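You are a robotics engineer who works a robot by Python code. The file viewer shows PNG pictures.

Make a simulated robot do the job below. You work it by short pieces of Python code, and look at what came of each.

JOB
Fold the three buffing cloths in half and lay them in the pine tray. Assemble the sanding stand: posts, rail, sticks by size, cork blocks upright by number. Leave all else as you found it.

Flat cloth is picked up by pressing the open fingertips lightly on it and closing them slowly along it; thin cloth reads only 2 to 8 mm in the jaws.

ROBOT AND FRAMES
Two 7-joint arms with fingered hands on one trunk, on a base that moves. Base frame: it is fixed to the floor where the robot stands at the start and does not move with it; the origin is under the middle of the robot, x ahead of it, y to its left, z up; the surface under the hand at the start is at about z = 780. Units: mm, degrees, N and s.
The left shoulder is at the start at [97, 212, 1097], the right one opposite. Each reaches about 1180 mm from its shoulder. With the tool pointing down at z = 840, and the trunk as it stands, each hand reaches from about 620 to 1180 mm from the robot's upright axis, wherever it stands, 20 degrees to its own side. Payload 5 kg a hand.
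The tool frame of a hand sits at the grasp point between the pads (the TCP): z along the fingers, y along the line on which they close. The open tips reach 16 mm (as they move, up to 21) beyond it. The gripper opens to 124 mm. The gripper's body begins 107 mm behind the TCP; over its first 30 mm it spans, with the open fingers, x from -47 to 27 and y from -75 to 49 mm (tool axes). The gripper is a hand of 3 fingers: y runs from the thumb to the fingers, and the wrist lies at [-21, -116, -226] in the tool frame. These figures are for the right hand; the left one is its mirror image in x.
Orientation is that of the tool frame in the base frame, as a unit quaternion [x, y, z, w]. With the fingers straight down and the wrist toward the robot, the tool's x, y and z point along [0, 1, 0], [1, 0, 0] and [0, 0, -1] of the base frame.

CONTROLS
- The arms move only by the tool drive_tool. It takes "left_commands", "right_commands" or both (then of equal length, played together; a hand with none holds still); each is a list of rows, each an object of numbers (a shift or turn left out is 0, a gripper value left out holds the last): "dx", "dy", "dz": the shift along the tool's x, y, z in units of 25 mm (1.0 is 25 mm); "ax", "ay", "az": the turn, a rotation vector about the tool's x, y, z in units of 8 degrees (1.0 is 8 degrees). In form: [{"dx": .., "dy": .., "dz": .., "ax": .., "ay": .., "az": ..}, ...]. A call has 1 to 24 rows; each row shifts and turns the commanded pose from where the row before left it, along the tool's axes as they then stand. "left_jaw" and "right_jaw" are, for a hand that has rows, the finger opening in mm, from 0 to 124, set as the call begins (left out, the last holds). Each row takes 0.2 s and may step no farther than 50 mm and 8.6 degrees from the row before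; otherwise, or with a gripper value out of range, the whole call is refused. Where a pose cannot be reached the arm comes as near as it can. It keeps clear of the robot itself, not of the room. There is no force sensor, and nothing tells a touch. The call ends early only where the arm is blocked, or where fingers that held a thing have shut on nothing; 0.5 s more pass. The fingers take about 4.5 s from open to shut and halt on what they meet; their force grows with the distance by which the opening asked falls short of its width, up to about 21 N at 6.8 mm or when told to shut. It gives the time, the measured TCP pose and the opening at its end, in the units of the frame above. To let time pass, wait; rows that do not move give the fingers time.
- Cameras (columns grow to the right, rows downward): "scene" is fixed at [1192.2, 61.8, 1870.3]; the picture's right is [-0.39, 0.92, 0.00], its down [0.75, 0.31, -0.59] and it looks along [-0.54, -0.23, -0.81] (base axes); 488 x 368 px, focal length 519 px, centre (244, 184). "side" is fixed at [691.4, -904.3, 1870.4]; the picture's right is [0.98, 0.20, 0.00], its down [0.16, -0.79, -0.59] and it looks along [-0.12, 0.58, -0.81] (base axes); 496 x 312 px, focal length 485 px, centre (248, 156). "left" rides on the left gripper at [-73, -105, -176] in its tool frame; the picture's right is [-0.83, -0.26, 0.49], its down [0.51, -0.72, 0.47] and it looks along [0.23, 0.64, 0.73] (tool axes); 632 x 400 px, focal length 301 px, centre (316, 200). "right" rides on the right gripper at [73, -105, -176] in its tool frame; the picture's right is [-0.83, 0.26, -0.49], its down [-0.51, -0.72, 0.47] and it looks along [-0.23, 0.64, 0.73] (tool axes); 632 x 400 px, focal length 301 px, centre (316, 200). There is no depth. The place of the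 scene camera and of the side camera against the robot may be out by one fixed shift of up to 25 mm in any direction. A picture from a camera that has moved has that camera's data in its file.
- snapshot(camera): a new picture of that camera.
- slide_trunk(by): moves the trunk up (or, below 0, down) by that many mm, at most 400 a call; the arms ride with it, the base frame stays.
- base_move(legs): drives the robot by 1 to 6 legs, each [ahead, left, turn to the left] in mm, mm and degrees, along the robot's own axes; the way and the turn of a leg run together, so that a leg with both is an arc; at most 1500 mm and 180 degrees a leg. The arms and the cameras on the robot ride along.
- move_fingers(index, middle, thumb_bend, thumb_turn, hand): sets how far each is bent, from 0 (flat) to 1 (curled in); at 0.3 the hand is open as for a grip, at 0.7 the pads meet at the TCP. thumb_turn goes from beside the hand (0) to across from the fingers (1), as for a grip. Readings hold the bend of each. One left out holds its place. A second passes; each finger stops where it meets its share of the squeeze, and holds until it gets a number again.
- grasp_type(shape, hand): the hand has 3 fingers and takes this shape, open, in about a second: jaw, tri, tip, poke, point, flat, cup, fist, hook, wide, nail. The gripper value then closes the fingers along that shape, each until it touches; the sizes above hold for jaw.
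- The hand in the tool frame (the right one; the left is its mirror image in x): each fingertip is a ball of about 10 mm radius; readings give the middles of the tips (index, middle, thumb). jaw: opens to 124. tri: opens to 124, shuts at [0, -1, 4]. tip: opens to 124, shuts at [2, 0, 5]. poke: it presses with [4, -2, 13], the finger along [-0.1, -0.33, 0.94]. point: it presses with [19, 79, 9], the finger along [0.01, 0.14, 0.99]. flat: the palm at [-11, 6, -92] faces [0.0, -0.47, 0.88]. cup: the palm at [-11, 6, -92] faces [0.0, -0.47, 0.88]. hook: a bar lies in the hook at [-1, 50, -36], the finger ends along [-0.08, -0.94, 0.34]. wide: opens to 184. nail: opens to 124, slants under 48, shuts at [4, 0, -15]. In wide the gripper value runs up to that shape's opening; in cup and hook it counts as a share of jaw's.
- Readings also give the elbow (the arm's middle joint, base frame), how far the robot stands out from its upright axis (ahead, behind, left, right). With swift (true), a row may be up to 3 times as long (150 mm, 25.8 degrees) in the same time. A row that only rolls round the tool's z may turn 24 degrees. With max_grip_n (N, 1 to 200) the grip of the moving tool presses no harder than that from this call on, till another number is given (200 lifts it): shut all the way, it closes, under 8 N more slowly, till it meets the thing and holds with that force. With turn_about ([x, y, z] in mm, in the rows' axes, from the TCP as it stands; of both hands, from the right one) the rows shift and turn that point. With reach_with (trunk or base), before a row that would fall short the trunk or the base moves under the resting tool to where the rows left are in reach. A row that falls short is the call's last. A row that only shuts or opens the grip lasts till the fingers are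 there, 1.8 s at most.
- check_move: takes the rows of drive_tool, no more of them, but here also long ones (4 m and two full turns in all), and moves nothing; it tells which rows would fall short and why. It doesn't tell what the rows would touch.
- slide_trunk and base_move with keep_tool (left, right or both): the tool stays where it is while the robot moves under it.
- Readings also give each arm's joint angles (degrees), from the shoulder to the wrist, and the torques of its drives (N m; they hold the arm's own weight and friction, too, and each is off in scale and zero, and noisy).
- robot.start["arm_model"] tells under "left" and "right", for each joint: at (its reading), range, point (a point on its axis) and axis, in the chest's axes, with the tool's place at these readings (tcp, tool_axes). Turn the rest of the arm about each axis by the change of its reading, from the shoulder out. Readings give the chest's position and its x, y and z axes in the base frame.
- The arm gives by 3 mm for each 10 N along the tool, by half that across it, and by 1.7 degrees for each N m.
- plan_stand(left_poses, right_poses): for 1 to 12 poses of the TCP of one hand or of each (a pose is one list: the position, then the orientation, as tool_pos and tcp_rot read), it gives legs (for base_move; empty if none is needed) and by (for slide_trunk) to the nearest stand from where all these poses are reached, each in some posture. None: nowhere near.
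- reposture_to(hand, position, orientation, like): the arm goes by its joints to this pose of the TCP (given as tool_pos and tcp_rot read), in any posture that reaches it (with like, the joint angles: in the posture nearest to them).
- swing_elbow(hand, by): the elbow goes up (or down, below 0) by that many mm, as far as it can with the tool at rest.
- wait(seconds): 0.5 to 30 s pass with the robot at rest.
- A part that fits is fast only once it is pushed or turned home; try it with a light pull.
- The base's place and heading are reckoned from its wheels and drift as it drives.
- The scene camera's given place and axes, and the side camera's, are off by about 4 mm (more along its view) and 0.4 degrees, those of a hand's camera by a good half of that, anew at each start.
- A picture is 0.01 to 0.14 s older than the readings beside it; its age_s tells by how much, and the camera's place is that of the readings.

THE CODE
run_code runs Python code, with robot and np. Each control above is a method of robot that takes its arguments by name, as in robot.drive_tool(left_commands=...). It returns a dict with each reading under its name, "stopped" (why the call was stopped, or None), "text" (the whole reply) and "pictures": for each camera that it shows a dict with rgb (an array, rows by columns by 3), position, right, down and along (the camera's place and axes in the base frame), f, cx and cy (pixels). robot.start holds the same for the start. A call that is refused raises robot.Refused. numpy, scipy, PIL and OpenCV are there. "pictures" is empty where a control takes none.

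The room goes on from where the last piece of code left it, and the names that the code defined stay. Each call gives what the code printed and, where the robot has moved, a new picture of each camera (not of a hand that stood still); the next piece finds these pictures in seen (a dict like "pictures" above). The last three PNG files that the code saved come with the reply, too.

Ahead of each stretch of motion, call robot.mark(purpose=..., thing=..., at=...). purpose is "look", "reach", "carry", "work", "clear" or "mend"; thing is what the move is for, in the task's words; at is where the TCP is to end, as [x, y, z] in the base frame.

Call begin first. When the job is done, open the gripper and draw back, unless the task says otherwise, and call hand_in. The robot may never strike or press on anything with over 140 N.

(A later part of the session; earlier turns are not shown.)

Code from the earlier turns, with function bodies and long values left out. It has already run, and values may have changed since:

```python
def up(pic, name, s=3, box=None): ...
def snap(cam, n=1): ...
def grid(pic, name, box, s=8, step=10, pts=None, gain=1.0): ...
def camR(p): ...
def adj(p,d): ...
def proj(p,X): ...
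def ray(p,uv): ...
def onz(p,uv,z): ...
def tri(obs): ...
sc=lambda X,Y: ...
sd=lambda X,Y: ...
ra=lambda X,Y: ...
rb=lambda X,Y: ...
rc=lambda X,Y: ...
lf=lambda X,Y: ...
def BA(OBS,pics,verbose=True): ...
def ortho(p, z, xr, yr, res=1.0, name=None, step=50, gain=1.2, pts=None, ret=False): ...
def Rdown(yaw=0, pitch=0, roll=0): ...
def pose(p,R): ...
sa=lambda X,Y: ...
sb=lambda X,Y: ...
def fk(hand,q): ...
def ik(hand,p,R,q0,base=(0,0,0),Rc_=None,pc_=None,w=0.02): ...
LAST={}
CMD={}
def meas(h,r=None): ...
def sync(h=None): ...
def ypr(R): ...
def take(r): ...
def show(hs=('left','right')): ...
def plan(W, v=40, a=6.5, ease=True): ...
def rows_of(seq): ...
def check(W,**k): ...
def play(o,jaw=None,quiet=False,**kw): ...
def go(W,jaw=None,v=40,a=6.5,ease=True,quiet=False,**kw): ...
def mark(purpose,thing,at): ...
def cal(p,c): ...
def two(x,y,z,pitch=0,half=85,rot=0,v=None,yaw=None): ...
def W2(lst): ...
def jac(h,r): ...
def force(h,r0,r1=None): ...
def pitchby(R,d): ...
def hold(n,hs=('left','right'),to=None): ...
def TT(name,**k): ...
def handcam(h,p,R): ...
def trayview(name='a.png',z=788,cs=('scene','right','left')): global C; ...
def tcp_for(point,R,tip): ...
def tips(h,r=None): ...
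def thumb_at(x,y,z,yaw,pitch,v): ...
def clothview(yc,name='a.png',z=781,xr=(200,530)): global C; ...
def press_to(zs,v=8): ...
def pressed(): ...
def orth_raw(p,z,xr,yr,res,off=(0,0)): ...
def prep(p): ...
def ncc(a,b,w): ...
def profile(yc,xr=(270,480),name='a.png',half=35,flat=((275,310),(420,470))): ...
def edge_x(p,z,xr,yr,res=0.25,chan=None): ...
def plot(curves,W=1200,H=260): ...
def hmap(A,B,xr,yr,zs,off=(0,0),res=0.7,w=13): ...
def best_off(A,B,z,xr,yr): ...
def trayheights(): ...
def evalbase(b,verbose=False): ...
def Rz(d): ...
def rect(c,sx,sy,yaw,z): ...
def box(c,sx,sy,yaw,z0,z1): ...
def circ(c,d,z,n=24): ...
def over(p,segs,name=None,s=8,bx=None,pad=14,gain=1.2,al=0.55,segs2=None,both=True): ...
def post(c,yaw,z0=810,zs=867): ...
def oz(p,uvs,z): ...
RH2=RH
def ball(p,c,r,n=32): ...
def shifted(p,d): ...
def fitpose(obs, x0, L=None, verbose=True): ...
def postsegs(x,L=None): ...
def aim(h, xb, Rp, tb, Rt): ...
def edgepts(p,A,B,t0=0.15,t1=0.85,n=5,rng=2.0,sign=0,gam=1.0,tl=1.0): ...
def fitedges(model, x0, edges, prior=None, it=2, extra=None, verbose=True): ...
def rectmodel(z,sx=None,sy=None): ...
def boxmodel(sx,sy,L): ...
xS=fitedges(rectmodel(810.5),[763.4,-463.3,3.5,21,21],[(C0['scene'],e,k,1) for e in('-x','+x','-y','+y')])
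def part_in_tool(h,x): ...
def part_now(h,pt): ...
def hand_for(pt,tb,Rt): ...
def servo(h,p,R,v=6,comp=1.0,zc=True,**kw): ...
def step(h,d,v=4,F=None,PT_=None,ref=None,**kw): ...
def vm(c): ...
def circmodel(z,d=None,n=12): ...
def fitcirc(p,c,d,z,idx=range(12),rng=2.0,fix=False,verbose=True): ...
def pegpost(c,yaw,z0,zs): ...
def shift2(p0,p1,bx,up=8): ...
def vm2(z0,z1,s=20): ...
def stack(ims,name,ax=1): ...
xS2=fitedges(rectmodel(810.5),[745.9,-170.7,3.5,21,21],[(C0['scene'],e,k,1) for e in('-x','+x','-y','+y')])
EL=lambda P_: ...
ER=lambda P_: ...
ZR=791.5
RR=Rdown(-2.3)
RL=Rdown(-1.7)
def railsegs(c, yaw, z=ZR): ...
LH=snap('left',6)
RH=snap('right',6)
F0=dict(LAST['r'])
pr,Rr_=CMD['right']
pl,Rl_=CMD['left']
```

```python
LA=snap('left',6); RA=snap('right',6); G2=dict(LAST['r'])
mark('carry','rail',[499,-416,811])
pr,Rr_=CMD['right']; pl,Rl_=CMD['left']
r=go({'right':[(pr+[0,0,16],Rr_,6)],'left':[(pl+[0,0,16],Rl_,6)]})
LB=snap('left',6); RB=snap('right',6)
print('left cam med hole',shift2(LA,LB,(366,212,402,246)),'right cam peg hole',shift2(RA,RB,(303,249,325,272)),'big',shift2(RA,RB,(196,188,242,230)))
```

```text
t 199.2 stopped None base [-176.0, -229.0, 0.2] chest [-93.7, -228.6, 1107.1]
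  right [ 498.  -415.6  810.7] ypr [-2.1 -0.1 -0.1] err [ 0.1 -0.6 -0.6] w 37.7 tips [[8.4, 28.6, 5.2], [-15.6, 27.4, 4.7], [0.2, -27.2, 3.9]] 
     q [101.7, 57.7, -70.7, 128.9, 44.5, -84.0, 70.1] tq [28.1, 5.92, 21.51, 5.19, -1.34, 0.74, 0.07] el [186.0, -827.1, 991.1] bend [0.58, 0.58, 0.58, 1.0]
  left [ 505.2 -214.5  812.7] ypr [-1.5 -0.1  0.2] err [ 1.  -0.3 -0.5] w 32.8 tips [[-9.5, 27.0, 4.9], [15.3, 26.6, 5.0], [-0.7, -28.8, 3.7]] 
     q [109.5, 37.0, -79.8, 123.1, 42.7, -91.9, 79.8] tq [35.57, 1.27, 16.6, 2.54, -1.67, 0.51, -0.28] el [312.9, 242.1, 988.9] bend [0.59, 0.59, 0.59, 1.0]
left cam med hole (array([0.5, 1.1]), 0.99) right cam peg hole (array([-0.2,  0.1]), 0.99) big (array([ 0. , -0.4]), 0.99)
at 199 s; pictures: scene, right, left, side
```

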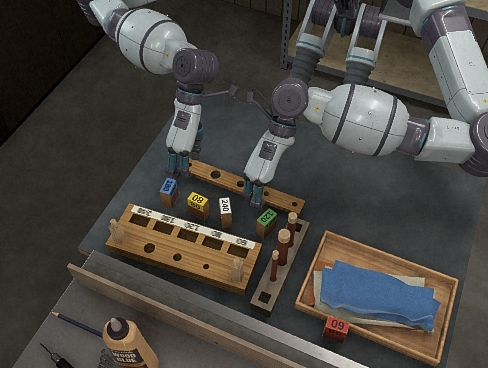

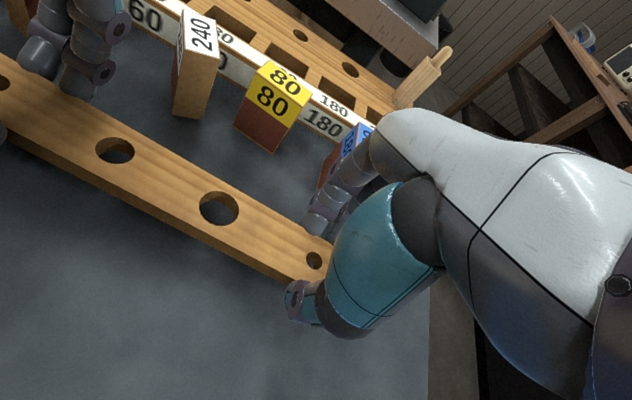

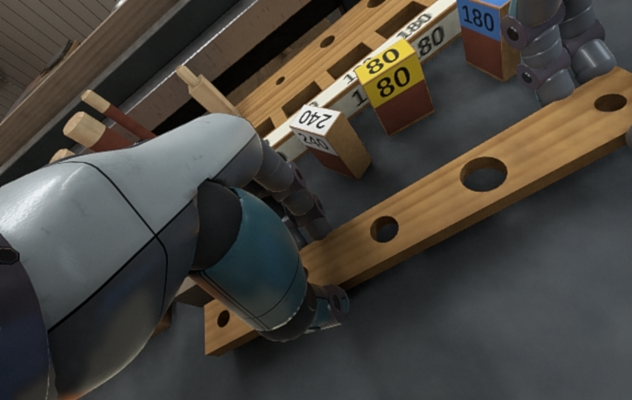

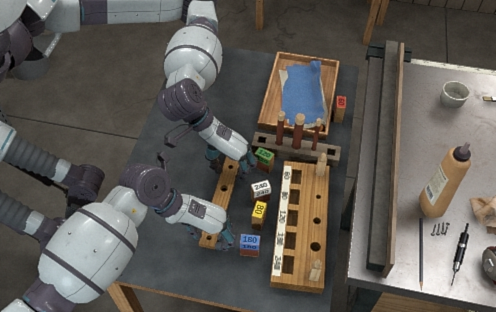

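```python
zr=ZR+14.9; zl=ZR+14.8
cR=fitcirc(RB,onz(RB,(314,260.5),zr),13,zr,fix=True); cRb=fitcirc(RB,onz(RB,(219,209),zr),26,zr); cRm=fitcirc(RB,onz(RB,(115,150),zr),20,zr)
cLm=fitcirc(LB,onz(LB,(384.5,229.5),zl),20,zl); cLb=fitcirc(LB,onz(LB,(483,174),zl),26,zl); cLp=fitcirc(LB,onz(LB,(223,319),zl),13,zl,fix=True,idx=range(4,11)); cLr=fitcirc(LB,onz(LB,(610,102),zl),13,zl)
print(cR,cRb,cRm,'|',cLp,cLm,cLb,cLr)
yaw0=-np.degrees(np.arctan2(cLp[0]-cLb[0],cLp[1]-cLb[1])); print('yaw L',yaw0,'yaw R',-np.degrees(np.arctan2(cRm[0]-cR[0],cRm[1]-cR[1])))
dyaw=3.45+1.95
pegR=np.array([758.9,-467.5]); pegL=np.array([741.6,-173.3])
A=Rz(dyaw)[:2,:2]
tR=pegR-A@cR[:2]; tL=pegL-A@cLp[:2]; print(tR,tL)
B0={h:(CMD[h][0].copy(),CMD[h][1].copy()) for h in CMD}
c0=np.r_[(cR[:2]+cLp[:2])/2,zr]; c1=np.r_[A@c0[:2]+(tR+tL)/2,0]; print(c0,c1)
def rig(c,dy,v=30,B=None,c_=None):
    B=B0 if B is None else B; c_=c0 if c_ is None else c_
    return {h:(np.array(c,float)+Rz(dy)@(B[h][0]-c_),Rz(dy)@B[h][1],v) for h in B}
def WW(L): return {h:[w[h] for w in L] for h in L[0]}
W=WW([rig(c0+[0,-8,45],0,18),rig([545,c1[1]-3,900],1,28),rig([660,c1[1]-3,925],3.5,35),rig([c1[0],c1[1],922],dyaw,25)])
r=check(W)
```

```text
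[ 501.8 -414.8] [ 504.6 -338.9   26. ] [ 507.3 -268.6   20. ] | [ 508.3 -122.5] [ 505.  -267.5   19.8] [ 503.5 -337.9   26. ] [ 501.9 -413.6   13.3]
yaw L -1.2896389828590773 yaw R -2.147321656347178
[ 220.3 -101.8] [224.  -99.2]
[ 505.1 -268.6  806.4] [ 750.2 -320.4    0. ]
15 rows: every row is in reach
left fingertips at the last pose, as now bent (base frame): [[772.0, -274.0, 923.0], [770.0, -249.0, 923.0], [716.0, -269.0, 924.0]]
right fingertips at the last pose, as now bent (base frame): [[785.0, -457.0, 921.0], [786.0, -481.0, 922.0], [731.0, -469.0, 923.0]]
at 199 s; pictures: scene, side
```

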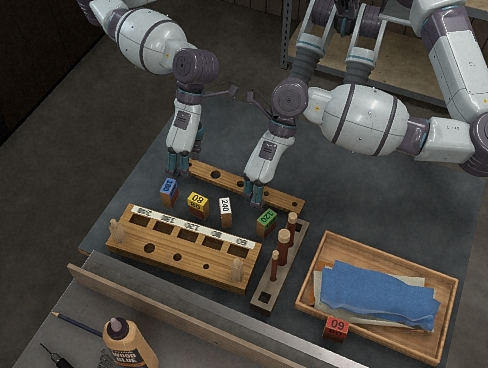

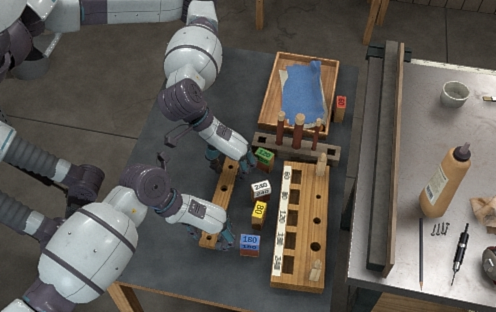

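```python
dyaw=5.0
W=WW([rig(c0+[0,-8,45],0,18),rig([545,c1[1]-3,900],1,26),rig([660,c1[1]-3,925],3.2,32),rig([c1[0],c1[1],922],dyaw,22)])
mark('carry','rail',W['right'][-1][0])
r=go(W)
LH=snap('left',6); RH=snap('right',6); S=cal(snap('scene',10),'scene'); D=cal(snap('side',10),'side')
print('left cam med hole',shift2(LB,LH,(366,212,402,246)),'right cam peg hole',shift2(RB,RH,(303,249,325,272)),'big',shift2(RB,RH,(196,188,242,230)))
grid(RH,'a.png',(240,215,345,330),s=9,gain=1.4)
grid(LH,'b.png',(180,280,330,400),s=8,gain=1.6)
```

```text
t 202.9 stopped None base [-176.0, -229.0, 0.2] chest [-93.5, -228.6, 1107.2]
  left [ 745.9 -265.9  927.1] ypr [ 3.4 -0.1  0.1] err [ 1.2  0.4 -1.7] w 32.8 tips [[-9.5, 27.0, 4.9], [15.3, 26.6, 5.0], [-0.7, -28.8, 3.7]] 
     q [120.2, 19.1, -74.4, 81.0, 49.8, -85.3, 61.5] tq [47.05, -2.72, 17.75, 3.11, -1.22, 1.37, -0.3] el [385.1, 106.1, 1061.1] bend [0.59, 0.59, 0.59, 1.0]
  right [ 756.9 -468.4  925.9] ypr [ 2.6 -0.4  0.1] err [ 1.  -1.6 -1. ] w 37.4 tips [[8.6, 27.1, 4.7], [-15.6, 27.4, 4.7], [0.2, -27.2, 3.9]] 
     q [114.8, 42.6, -66.1, 85.4, 58.7, -75.9, 36.9] tq [40.71, 1.17, 23.58, 5.8, -0.18, 1.37, 0.21] el [292.0, -740.8, 1039.1] bend [0.59, 0.58, 0.58, 1.0]
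left cam med hole (array([-0.4, -0.6]), 0.85) right cam peg hole (array([0.2, 0.4]), 0.99) big (array([-0.2,  1.8]), 0.82)
at 203 s; pictures: scene, right, left, side, a.png, b.png
```

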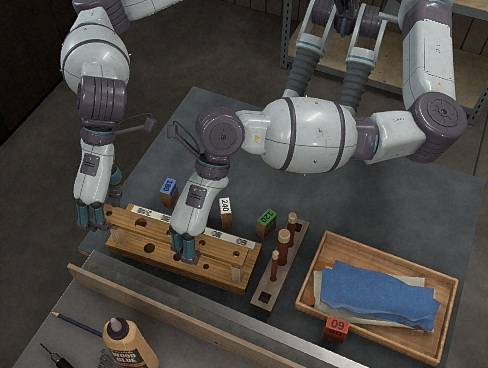

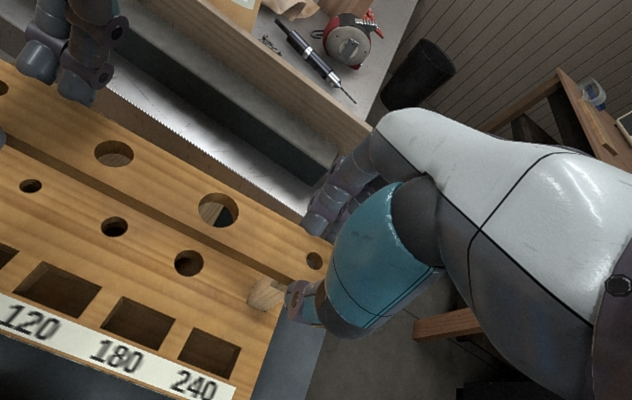

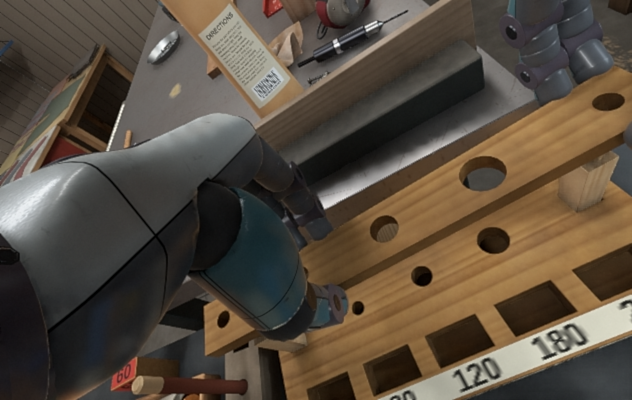

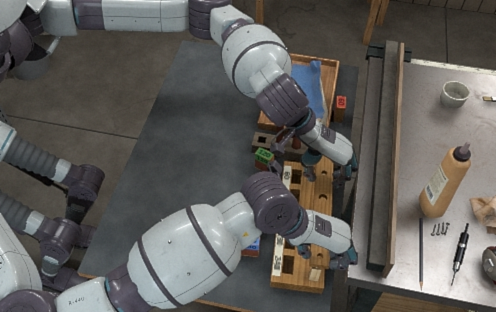

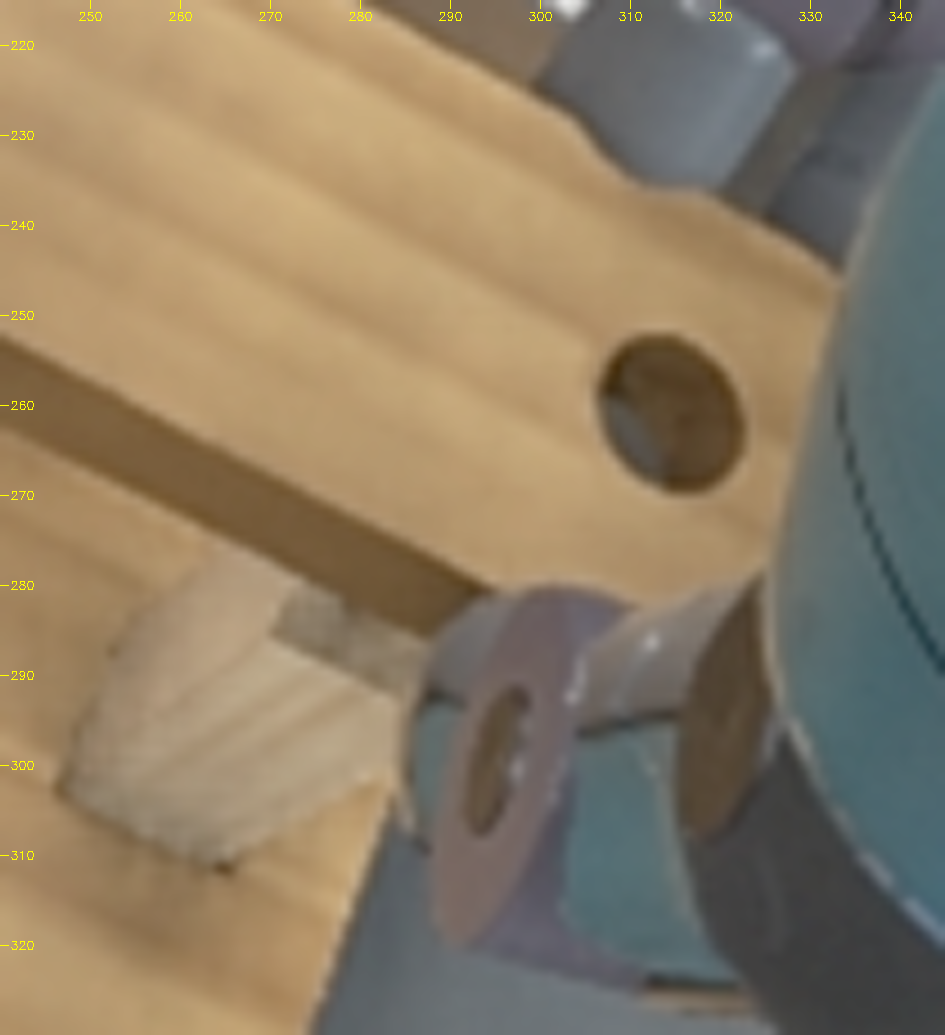

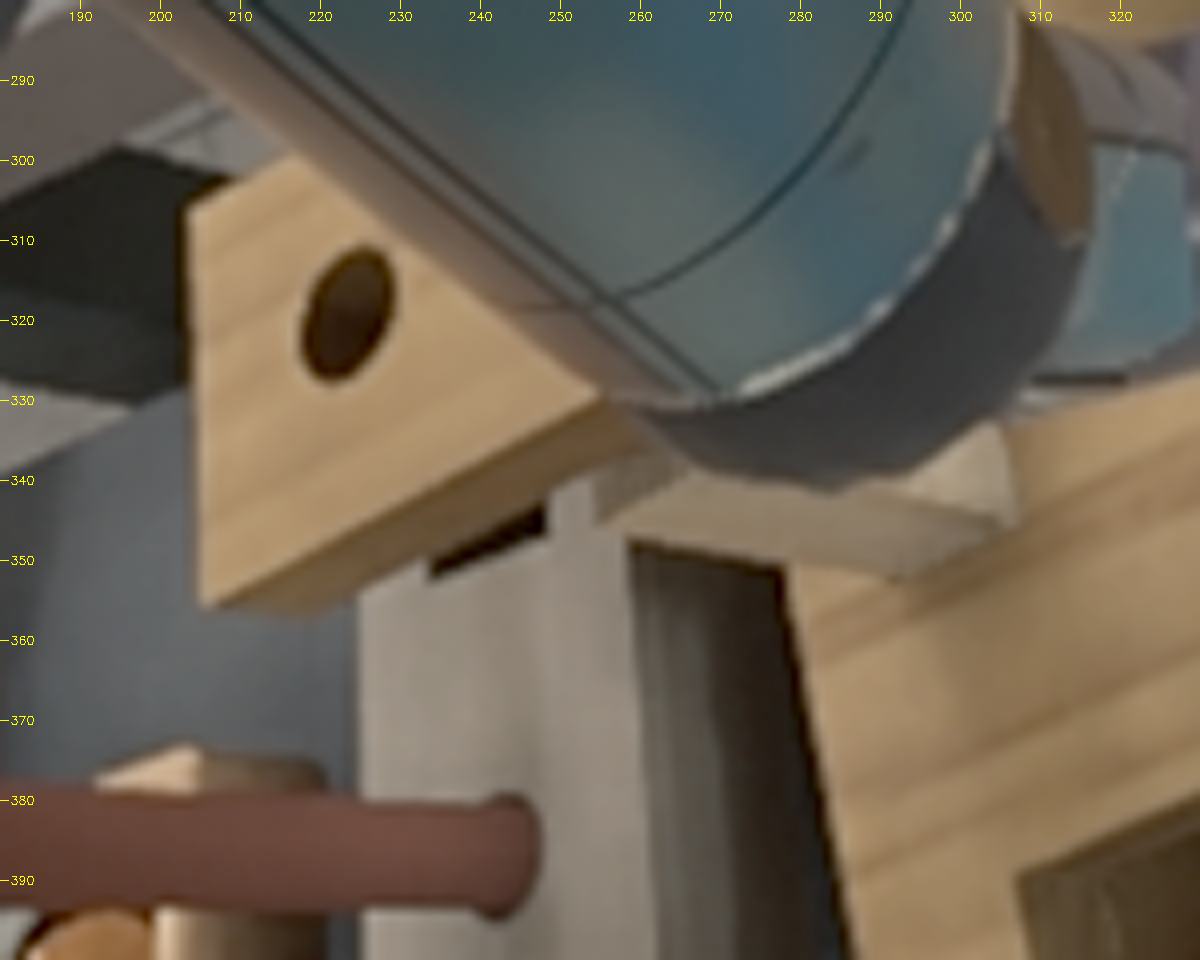

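```python
def railmeas(RH,LH):
    zr=meas('right')[0][2]-4.3; zl=meas('left')[0][2]-6.4
    o={}
    o['R peg']=fitcirc(RH,onz(RH,(314.5,261),zr),13,zr); o['R big']=fitcirc(RH,onz(RH,(219,210),zr),26,zr); o['R med']=fitcirc(RH,onz(RH,(114,153),zr),20,zr)
    o['L peg']=fitcirc(LH,onz(LH,(223.5,319),zl),13,zl); o['L med']=fitcirc(LH,onz(LH,(384,229),zl),20,zl); o['L big']=fitcirc(LH,onz(LH,(483,174),zl),26,zl); o['L pegR']=fitcirc(LH,onz(LH,(609,102),zl),13,zl)
    for n,v in o.items(): print(n,np.round(v,2))
    return o,zr,zl
o,zr,zl=railmeas(RH,LH)
b={'R big':fitcirc(RH,onz(RH,(188.5,263),810.5),25,810.5),'R med':fitcirc(RH,onz(RH,(114.5,227),810.5),19,810.5),'R small':fitcirc(RH,onz(RH,(30,186),810.5),13,810.5),
   'L big':fitcirc(LH,onz(LH,(493.5,240.5),810.5),25,810.5),'L med':fitcirc(LH,onz(LH,(421.5,276),810.5),19,810.5),'L small':fitcirc(LH,onz(LH,(358,308),810.5),13,810.5)}
print({n:np.round(v,1).tolist() for n,v in b.items()})
print('R shoulder corner -x+y',onz(RH,(270,285.7),872.5)+Rz(3.4)@[10,-10,0],' base corners',onz(RH,(246,303),810.5)+Rz(3.4)@[10.6,-10.6,0],onz(RH,(266,312.3),810.5)+Rz(3.4)@[10.6,10.6,0])
print('L shoulder corner -x+y',onz(LH,(254.3,345.7),872.5)+Rz(3.4)@[10,-10,0],' base corners',onz(LH,(291.5,352.7),810.5)+Rz(3.4)@[10.3,-10.3,0],onz(LH,(307.5,345.5),810.5)+Rz(3.4)@[10.3,10.3,0])
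_=over(LH,pegpost(b['L big'][:2]+[4.6,-75.7],3.4,810.5,872.5),'a.png',s=9,gain=1.4,pad=14)
o1=over(S,pegpost(xS[:2],3.5,810.5,872.5),s=10,gain=1.3,pad=12); o2=over(S,pegpost(xS2[:2],3.5,810.5,872.5),s=10,gain=1.3,pad=14); stack([o1,o2],'b.png')
```

```text
R peg [ 760.2 -467.1   13.4]
R big [ 755.8 -391.3   26. ]
R med [ 751.8 -321.6   20. ]
L peg [ 740.6 -174.2   12.8]
L med [ 750.9 -318.9   20.1]
L big [ 756.2 -389.4   26.2]
L pegR [ 761.8 -465.6   13.5]
{'R big': [755.3, -391.6, 25.8], 'R med': [751.7, -321.2, 19.6], 'R small': [748.1, -251.2, 13.6], 'L big': [754.9, -388.8, 25.7], 'L med': [750.1, -318.2, 19.5], 'L small': [745.4, -247.9, 13.2]}
R shoulder corner -x+y [ 759.  -465.8  872.5]  base corners [ 759.1 -466.8  810.5] [ 759.1 -467.7  810.5]
L shoulder corner -x+y [ 739.6 -174.1  872.5]  base corners [ 740.1 -173.2  810.5] [ 739.6 -172.9  810.5]
at 203 s; pictures: a.png, b.png
```

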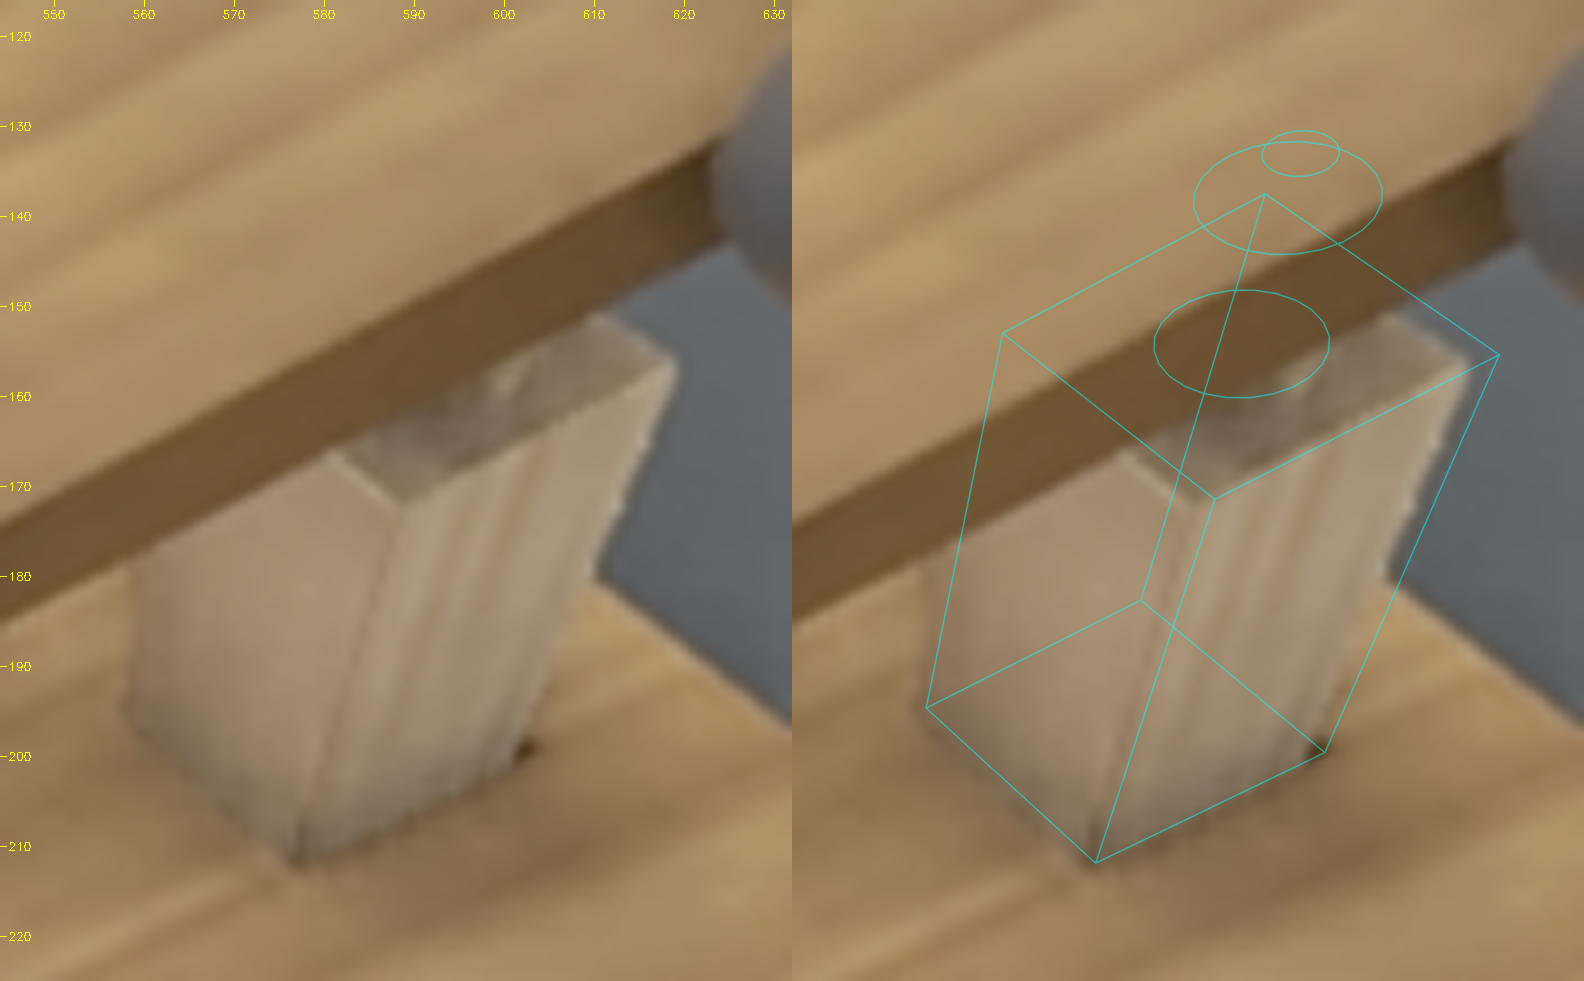

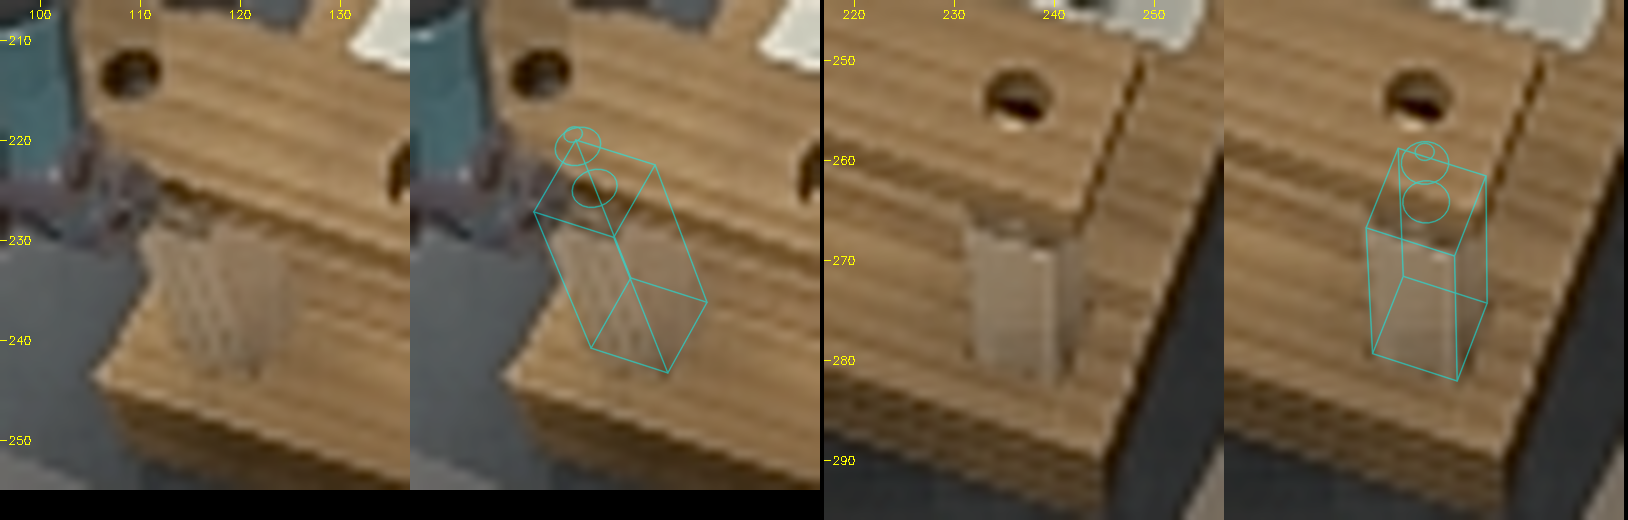

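```python
def step2(d,v=4,F=None,dl=None,via=None):
    W={}
    for h in ('left','right'):
        p,R=CMD[h]; dd=np.array(dl if (h=='left' and dl is not None) else d,float)
        W[h]=([(p+np.array(via,float),R,v)] if via is not None else [])+[(p+dd,R,v)]
    r=go(W,quiet=True)
    for h in W: print(h,'t',r['clock'],'pos',meas(h)[0],'err',meas(h)[0]-CMD[h][0],'F',force(h,F),'w',r[h+'_width'],r[h+'_fingertips'],r['stopped'] or '')
F0=dict(LAST['r']); LA=LH; RA=RH
mark('carry','rail',meas('right')[0]+[-1,.5,-37])
step2([-1,0.6,-21],5,F0,via=[-1,0.6,-9])
LH=snap('left',6); RH=snap('right',6)
print('left cam peg hole',shift2(LA,LH,(203,305,232,340)),'right cam peg hole',shift2(RA,RH,(303,249,325,272)))
o1=over(RH,circ((759,-466.5),12,897),s=12,pad=18,both=False); o2=over(LH,circ((739.6,-174),12,897),s=12,pad=18,both=False); stack([o1,o2],'a.png')
```

```text
left t 204.4 pos [ 744.9 -265.7  906. ] err [ 1.2 -0.  -1.8] F [ 1.4 -0.6 -1.3] w 32.8 [[-9.5, 27.0, 4.9], [15.3, 26.6, 5.0], [-0.7, -28.8, 3.7]] 
right t 204.4 pos [ 755.7 -467.4  904.1] err [ 0.8 -1.2 -1.8] F [-0.1  0.7 -0.4] w 35.7 [[7.6, 27.1, 4.8], [-15.6, 27.4, 4.7], [-1.0, -26.5, 3.3]] 
left cam peg hole (array([-0.4, -0.2]), 0.95) right cam peg hole (array([0.2, 0.8]), 0.99)
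at 204 s; pictures: scene, right, left, side, a.png
```

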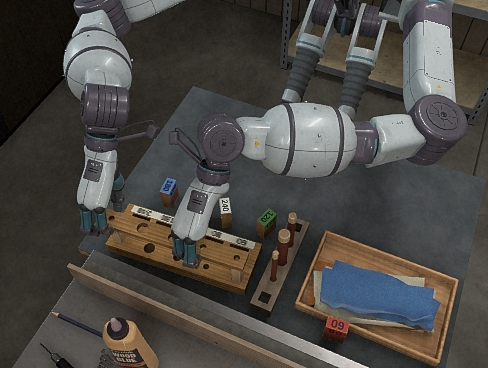

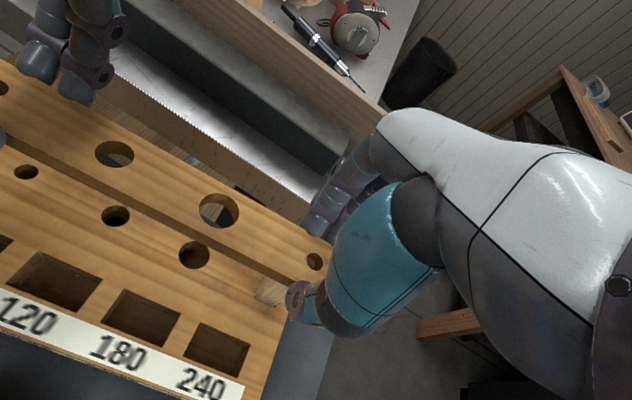

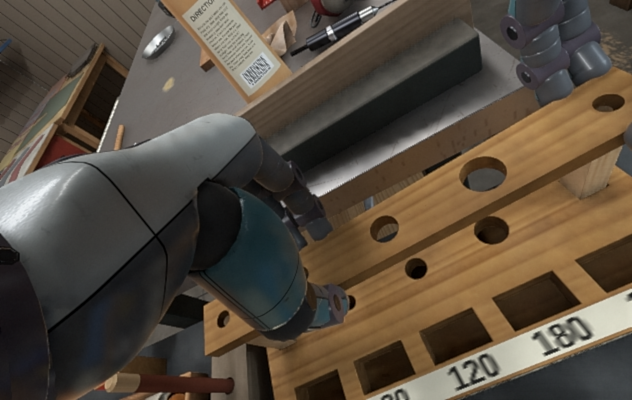

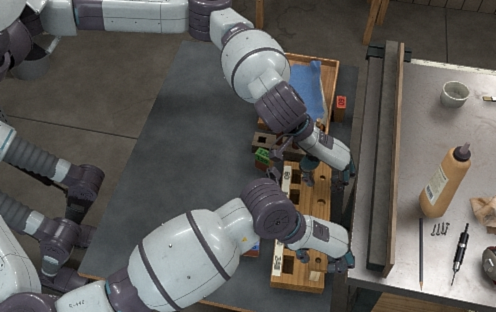

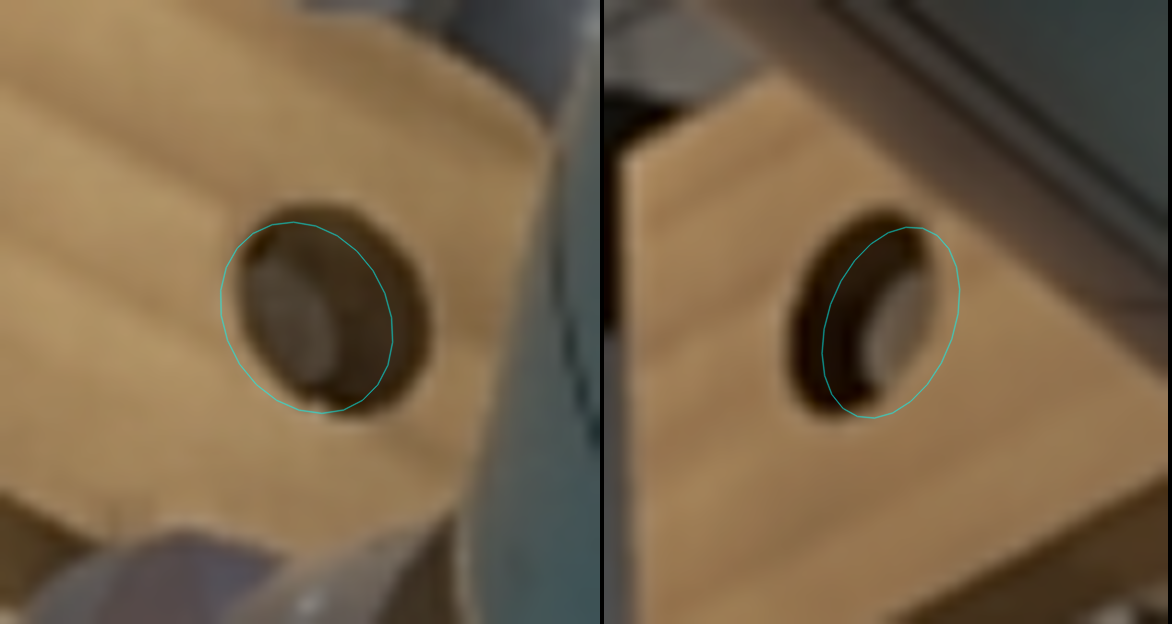

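```python
mark('work','rail',meas('right')[0]+[0,0,-15.5])
step2([0,0,-21],4,F0,dl=[0,0,-19.5])
LH=snap('left',6); RH=snap('right',6)
print('left cam peg hole',shift2(LA,LH,(203,330,225,358)),'left med',shift2(LA,LH,(366,212,402,246)),'right cam edge',shift2(RA,RH,(196,188,242,230)))
o1=over(RH,circ((759,-466.5),12,897),s=9,pad=28,both=False); o2=over(LH,circ((739.6,-174),12,897),s=9,pad=28,both=False); o3=over(LH,pegpost(b['L big'][:2]+[4.6,-75.7],3.4,810.5,872.5),s=5,gain=1.4,pad=14,both=False); stack([o1,o2,o3],'a.png')
```

```text
left t 206.2 pos [ 744.3 -265.7  891.5] err [ 0.6 -0.   3.2] F [1.9 0.6 6.9] w 33.1 [[-9.5, 27.0, 4.9], [15.3, 26.6, 5.0], [-0.7, -28.8, 3.7]] 
right t 206.2 pos [ 754.9 -467.4  889. ] err [ 0.  -1.2  4.1] F [-0.2  0.4  6.5] w 36.5 [[7.6, 27.1, 4.8], [-15.6, 27.4, 4.7], [0.5, -27.0, 3.7]] 
left cam peg hole (array([-2.4,  0. ]), 0.9) left med (array([ 0.2, -0.1]), 0.84) right cam edge (array([0.6, 0.1]), 0.92)
at 206 s; pictures: scene, right, left, side, a.png
```

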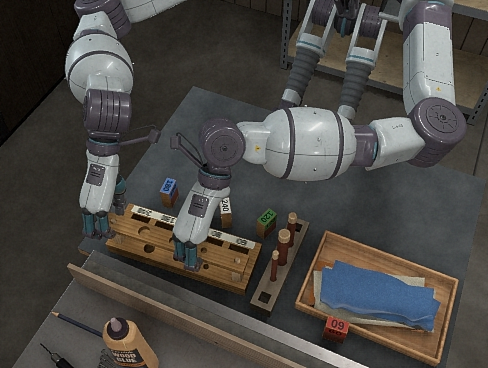

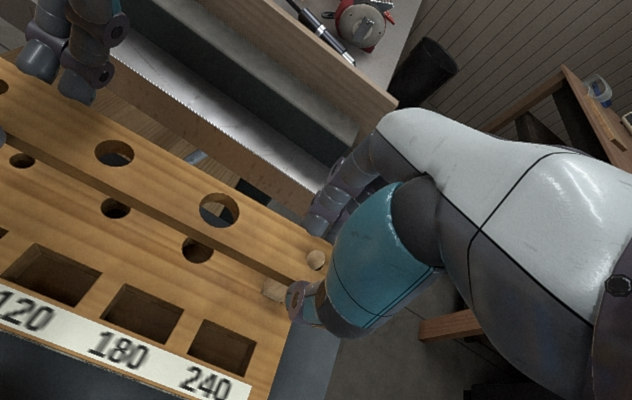

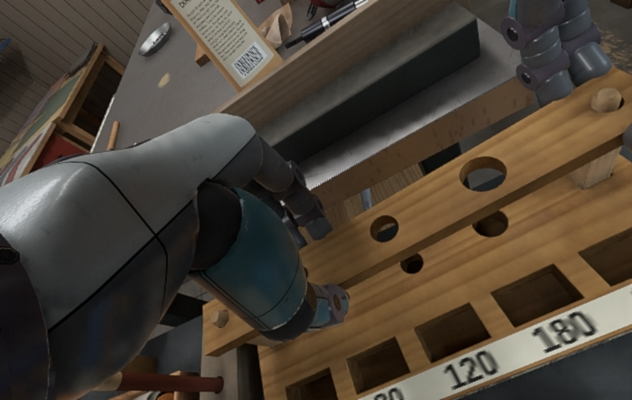

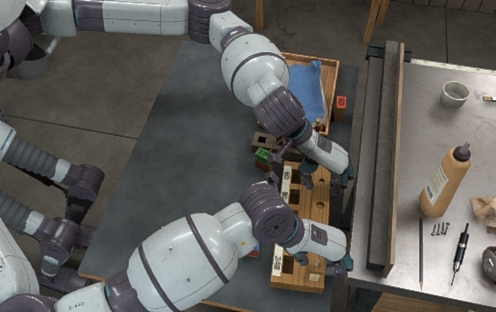

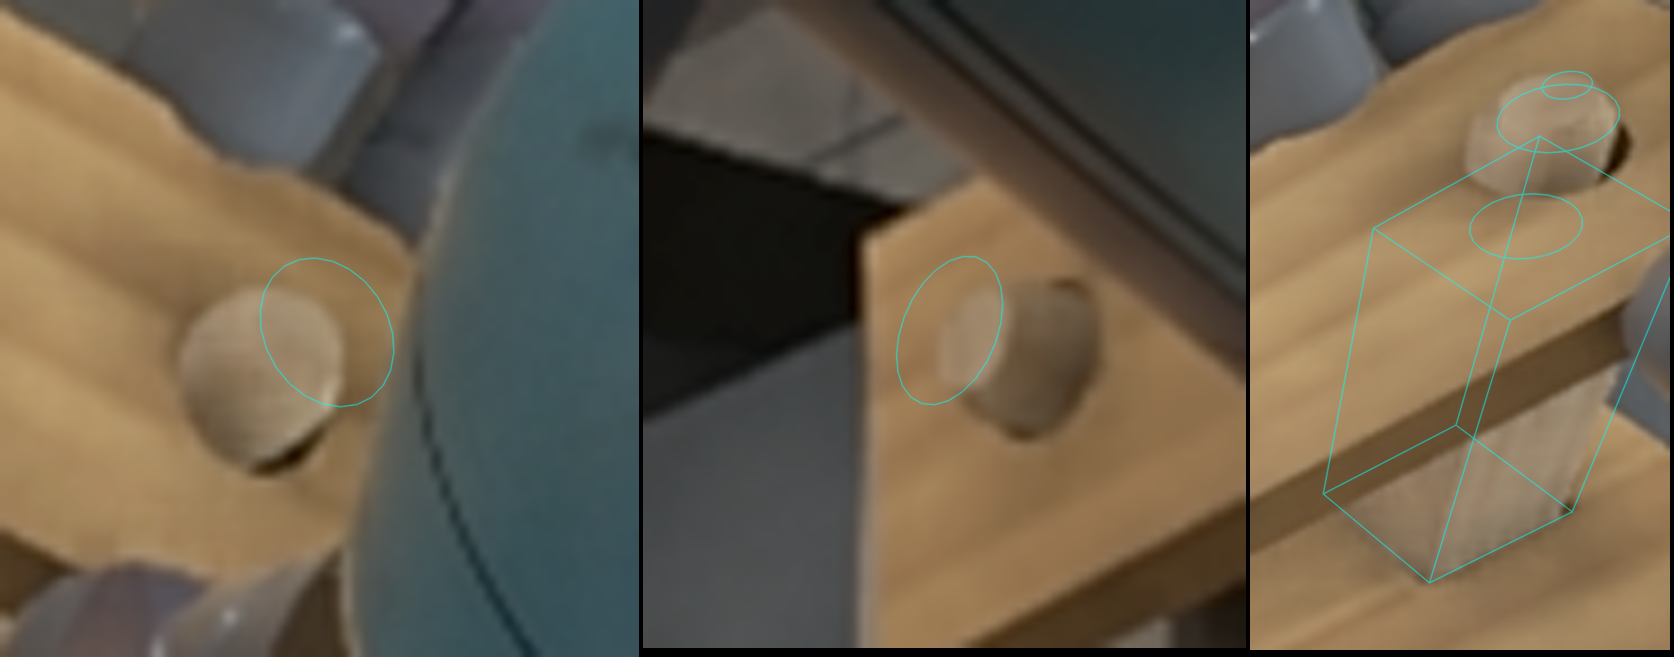

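```python
step2([0,0,-7],4,F0)
LB=snap('left',6); RB=snap('right',6)
print('slip left',shift2(LH,LB,(366,212,402,246)),'right',shift2(RH,RB,(303,249,325,272)))
```

```text
left t 207.5 pos [ 743.9 -265.9  890.2] err [ 0.2 -0.2  8.9] F [ 2.8 -0.1 12.6] w 35.1 [[-7.9, 25.9, 5.1], [15.3, 26.6, 5.0], [0.4, -29.9, 2.9]] 
right t 207.5 pos [ 754.8 -467.3  887.5] err [-0.1 -1.1  9.6] F [-0.6 -0.8 14.3] w 37.4 [[7.6, 27.1, 4.8], [-15.2, 28.0, 3.4], [0.5, -27.0, 3.7]] 
slip left (array([-1.5, -0.5]), 0.99) right (array([ 1. , -0.6]), 0.97)
at 207 s; pictures: scene, side
```

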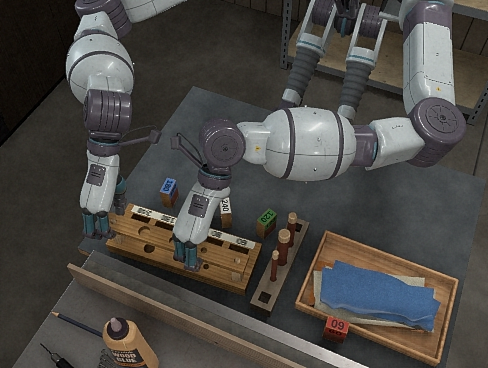

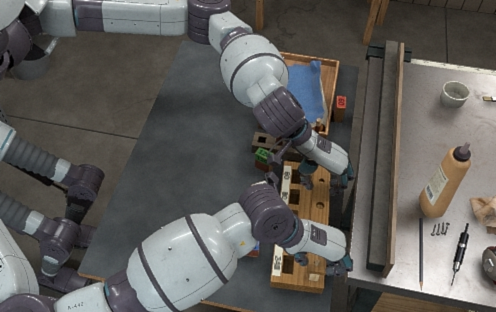

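```python
mark('work','rail',meas('right')[0]+[0,0,4])
step2([0,0,15.5],5,F0,dl=[0,0,14.5])
LC=snap('left',6); RC=snap('right',6)
print('slip left',shift2(LB,LC,(366,212,402,246)),'right',shift2(RB,RC,(196,188,242,230)))
o=[over(P_,circ((759,-466.5),12,890),s=9,bx=(295,240,340,282),both=False,al=0) for P_ in (RB,RC)]+[over(P_,circ((739.6,-174),12,890),s=9,bx=(200,298,245,340),both=False,al=0) for P_ in (LB,LC)]
stack(o,'a.png')
```

```text
left t 208.8 pos [ 744.2 -265.8  894.8] err [ 0.5 -0.1 -1. ] F [ 1.7 -1.8  0.2] w 34.5 [[-7.9, 25.9, 5.1], [16.7, 26.0, 3.8], [0.4, -29.9, 2.9]] 
right t 208.8 pos [ 755.2 -467.4  892.2] err [ 0.3 -1.2 -1.2] F [-0.5  2.3 -0.6] w 37.1 [[7.6, 27.1, 4.8], [-15.3, 28.8, 4.0], [0.5, -27.0, 3.7]] 
slip left (array([0.9, 0.4]), 0.99) right (array([-0.5,  0.5]), 0.99)
at 209 s; pictures: scene, right, left, side, a.png
```

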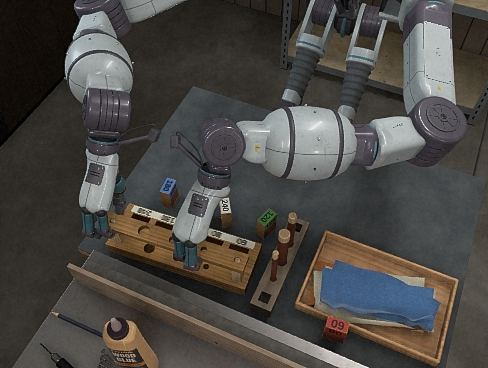

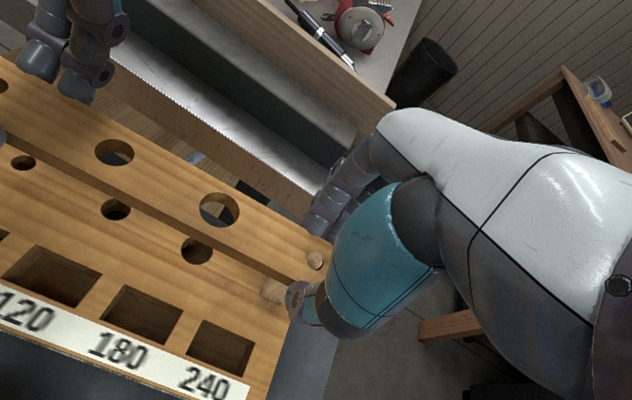

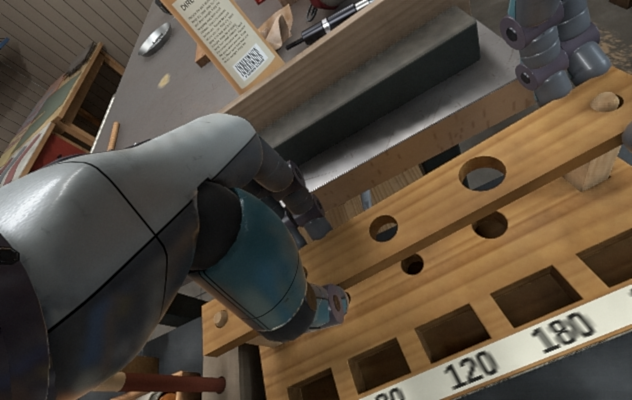

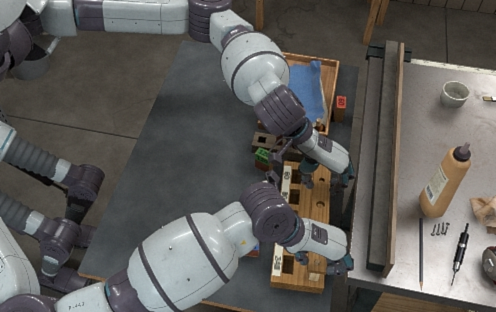

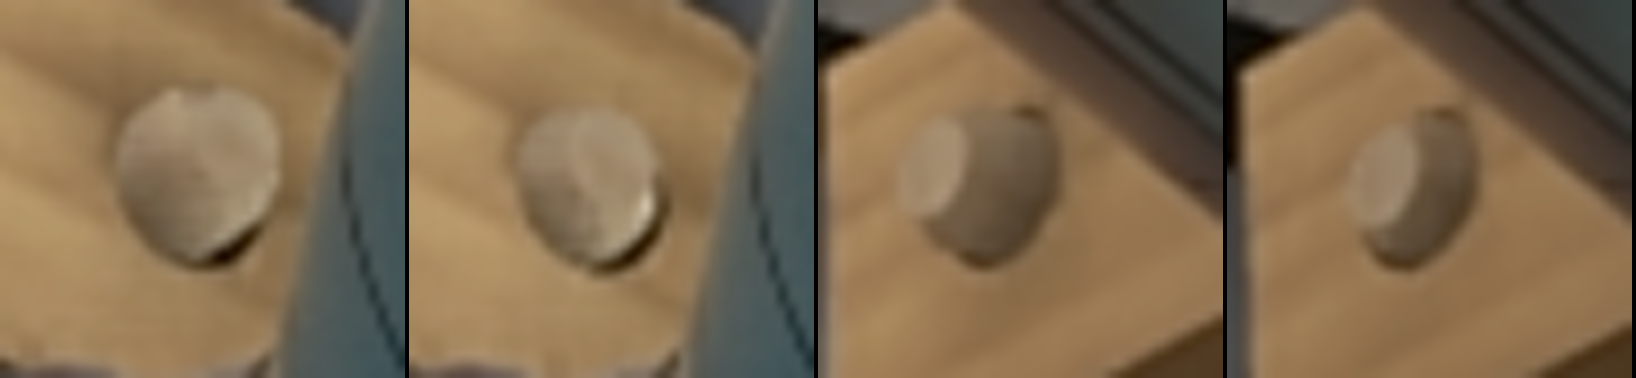

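```python
def cyl(p,c,d,z0,z1,top=True,c1=None):
    c=np.array(c[:2],float); c1=c if c1 is None else np.array(c1[:2],float); out=circ(c,d,z0)+(circ(c1,d,z1) if top else [])
    v=c-p['position'][:2]; v/=np.linalg.norm(v); n=np.array([-v[1],v[0]])
    for s in (-1,1): out.append((np.r_[c+s*n*d/2,z0],np.r_[c1+s*n*d/2,z1]))
    return out
for nm,uv,d in (('med',(117,188),19),('big',(182,221),25),('small',(241.5,251),13)):
    print(nm,onz(RH2,uv,810))
sg=[]
for c,d,dh in (((617.3,-100.8),18,21),((665.5,-101.6),24,27),((713.6,-102.6),12,15)):
    sg+=cyl(RH2,c,d,810,914,False)+cyl(RH2,c,dh,914,932)
_=over(RH2,sg,'a.png',s=3.5,pad=12,gain=1.3)
pts=np.array([[748,-251,884.5],[755,-391,884.5],[748,-251,810],[755,-391,810],[748,-251,990],[755,-391,990]])
for p_,yw,pt_ in [((560,-470,950),0,0),((600,-500,960),15,0),((620,-520,980),20,0),((600,-520,1000),10,5),((640,-540,1000),30,0)]:
    print(p_,yw,proj(handcam('right',p_,Rdown(yw,pt_)),pts).round(0).tolist())
```

```text
med [ 616.2 -100.1  810. ]
big [ 664.5 -101.1  810. ]
small [ 713.7 -102.1  810. ]
(560, -470, 950) 0 [[167.0, 45.0], [278.0, 114.0], [159.0, 94.0], [257.0, 151.0], [183.0, -62.0], [322.0, 40.0]]
(600, -500, 960) 15 [[189.0, 54.0], [280.0, 134.0], [178.0, 100.0], [258.0, 168.0], [209.0, -40.0], [324.0, 65.0]]
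(620, -520, 980) 20 [[183.0, 63.0], [265.0, 143.0], [174.0, 105.0], [246.0, 175.0], [201.0, -24.0], [304.0, 78.0]]
(600, -520, 1000) 10 [[141.0, 82.0], [236.0, 152.0], [134.0, 125.0], [219.0, 184.0], [154.0, -2.0], [269.0, 88.0]]
(640, -540, 1000) 30 [[199.0, 72.0], [262.0, 152.0], [189.0, 111.0], [244.0, 182.0], [220.0, -4.0], [299.0, 93.0]]
at 209 s; pictures: a.png
```

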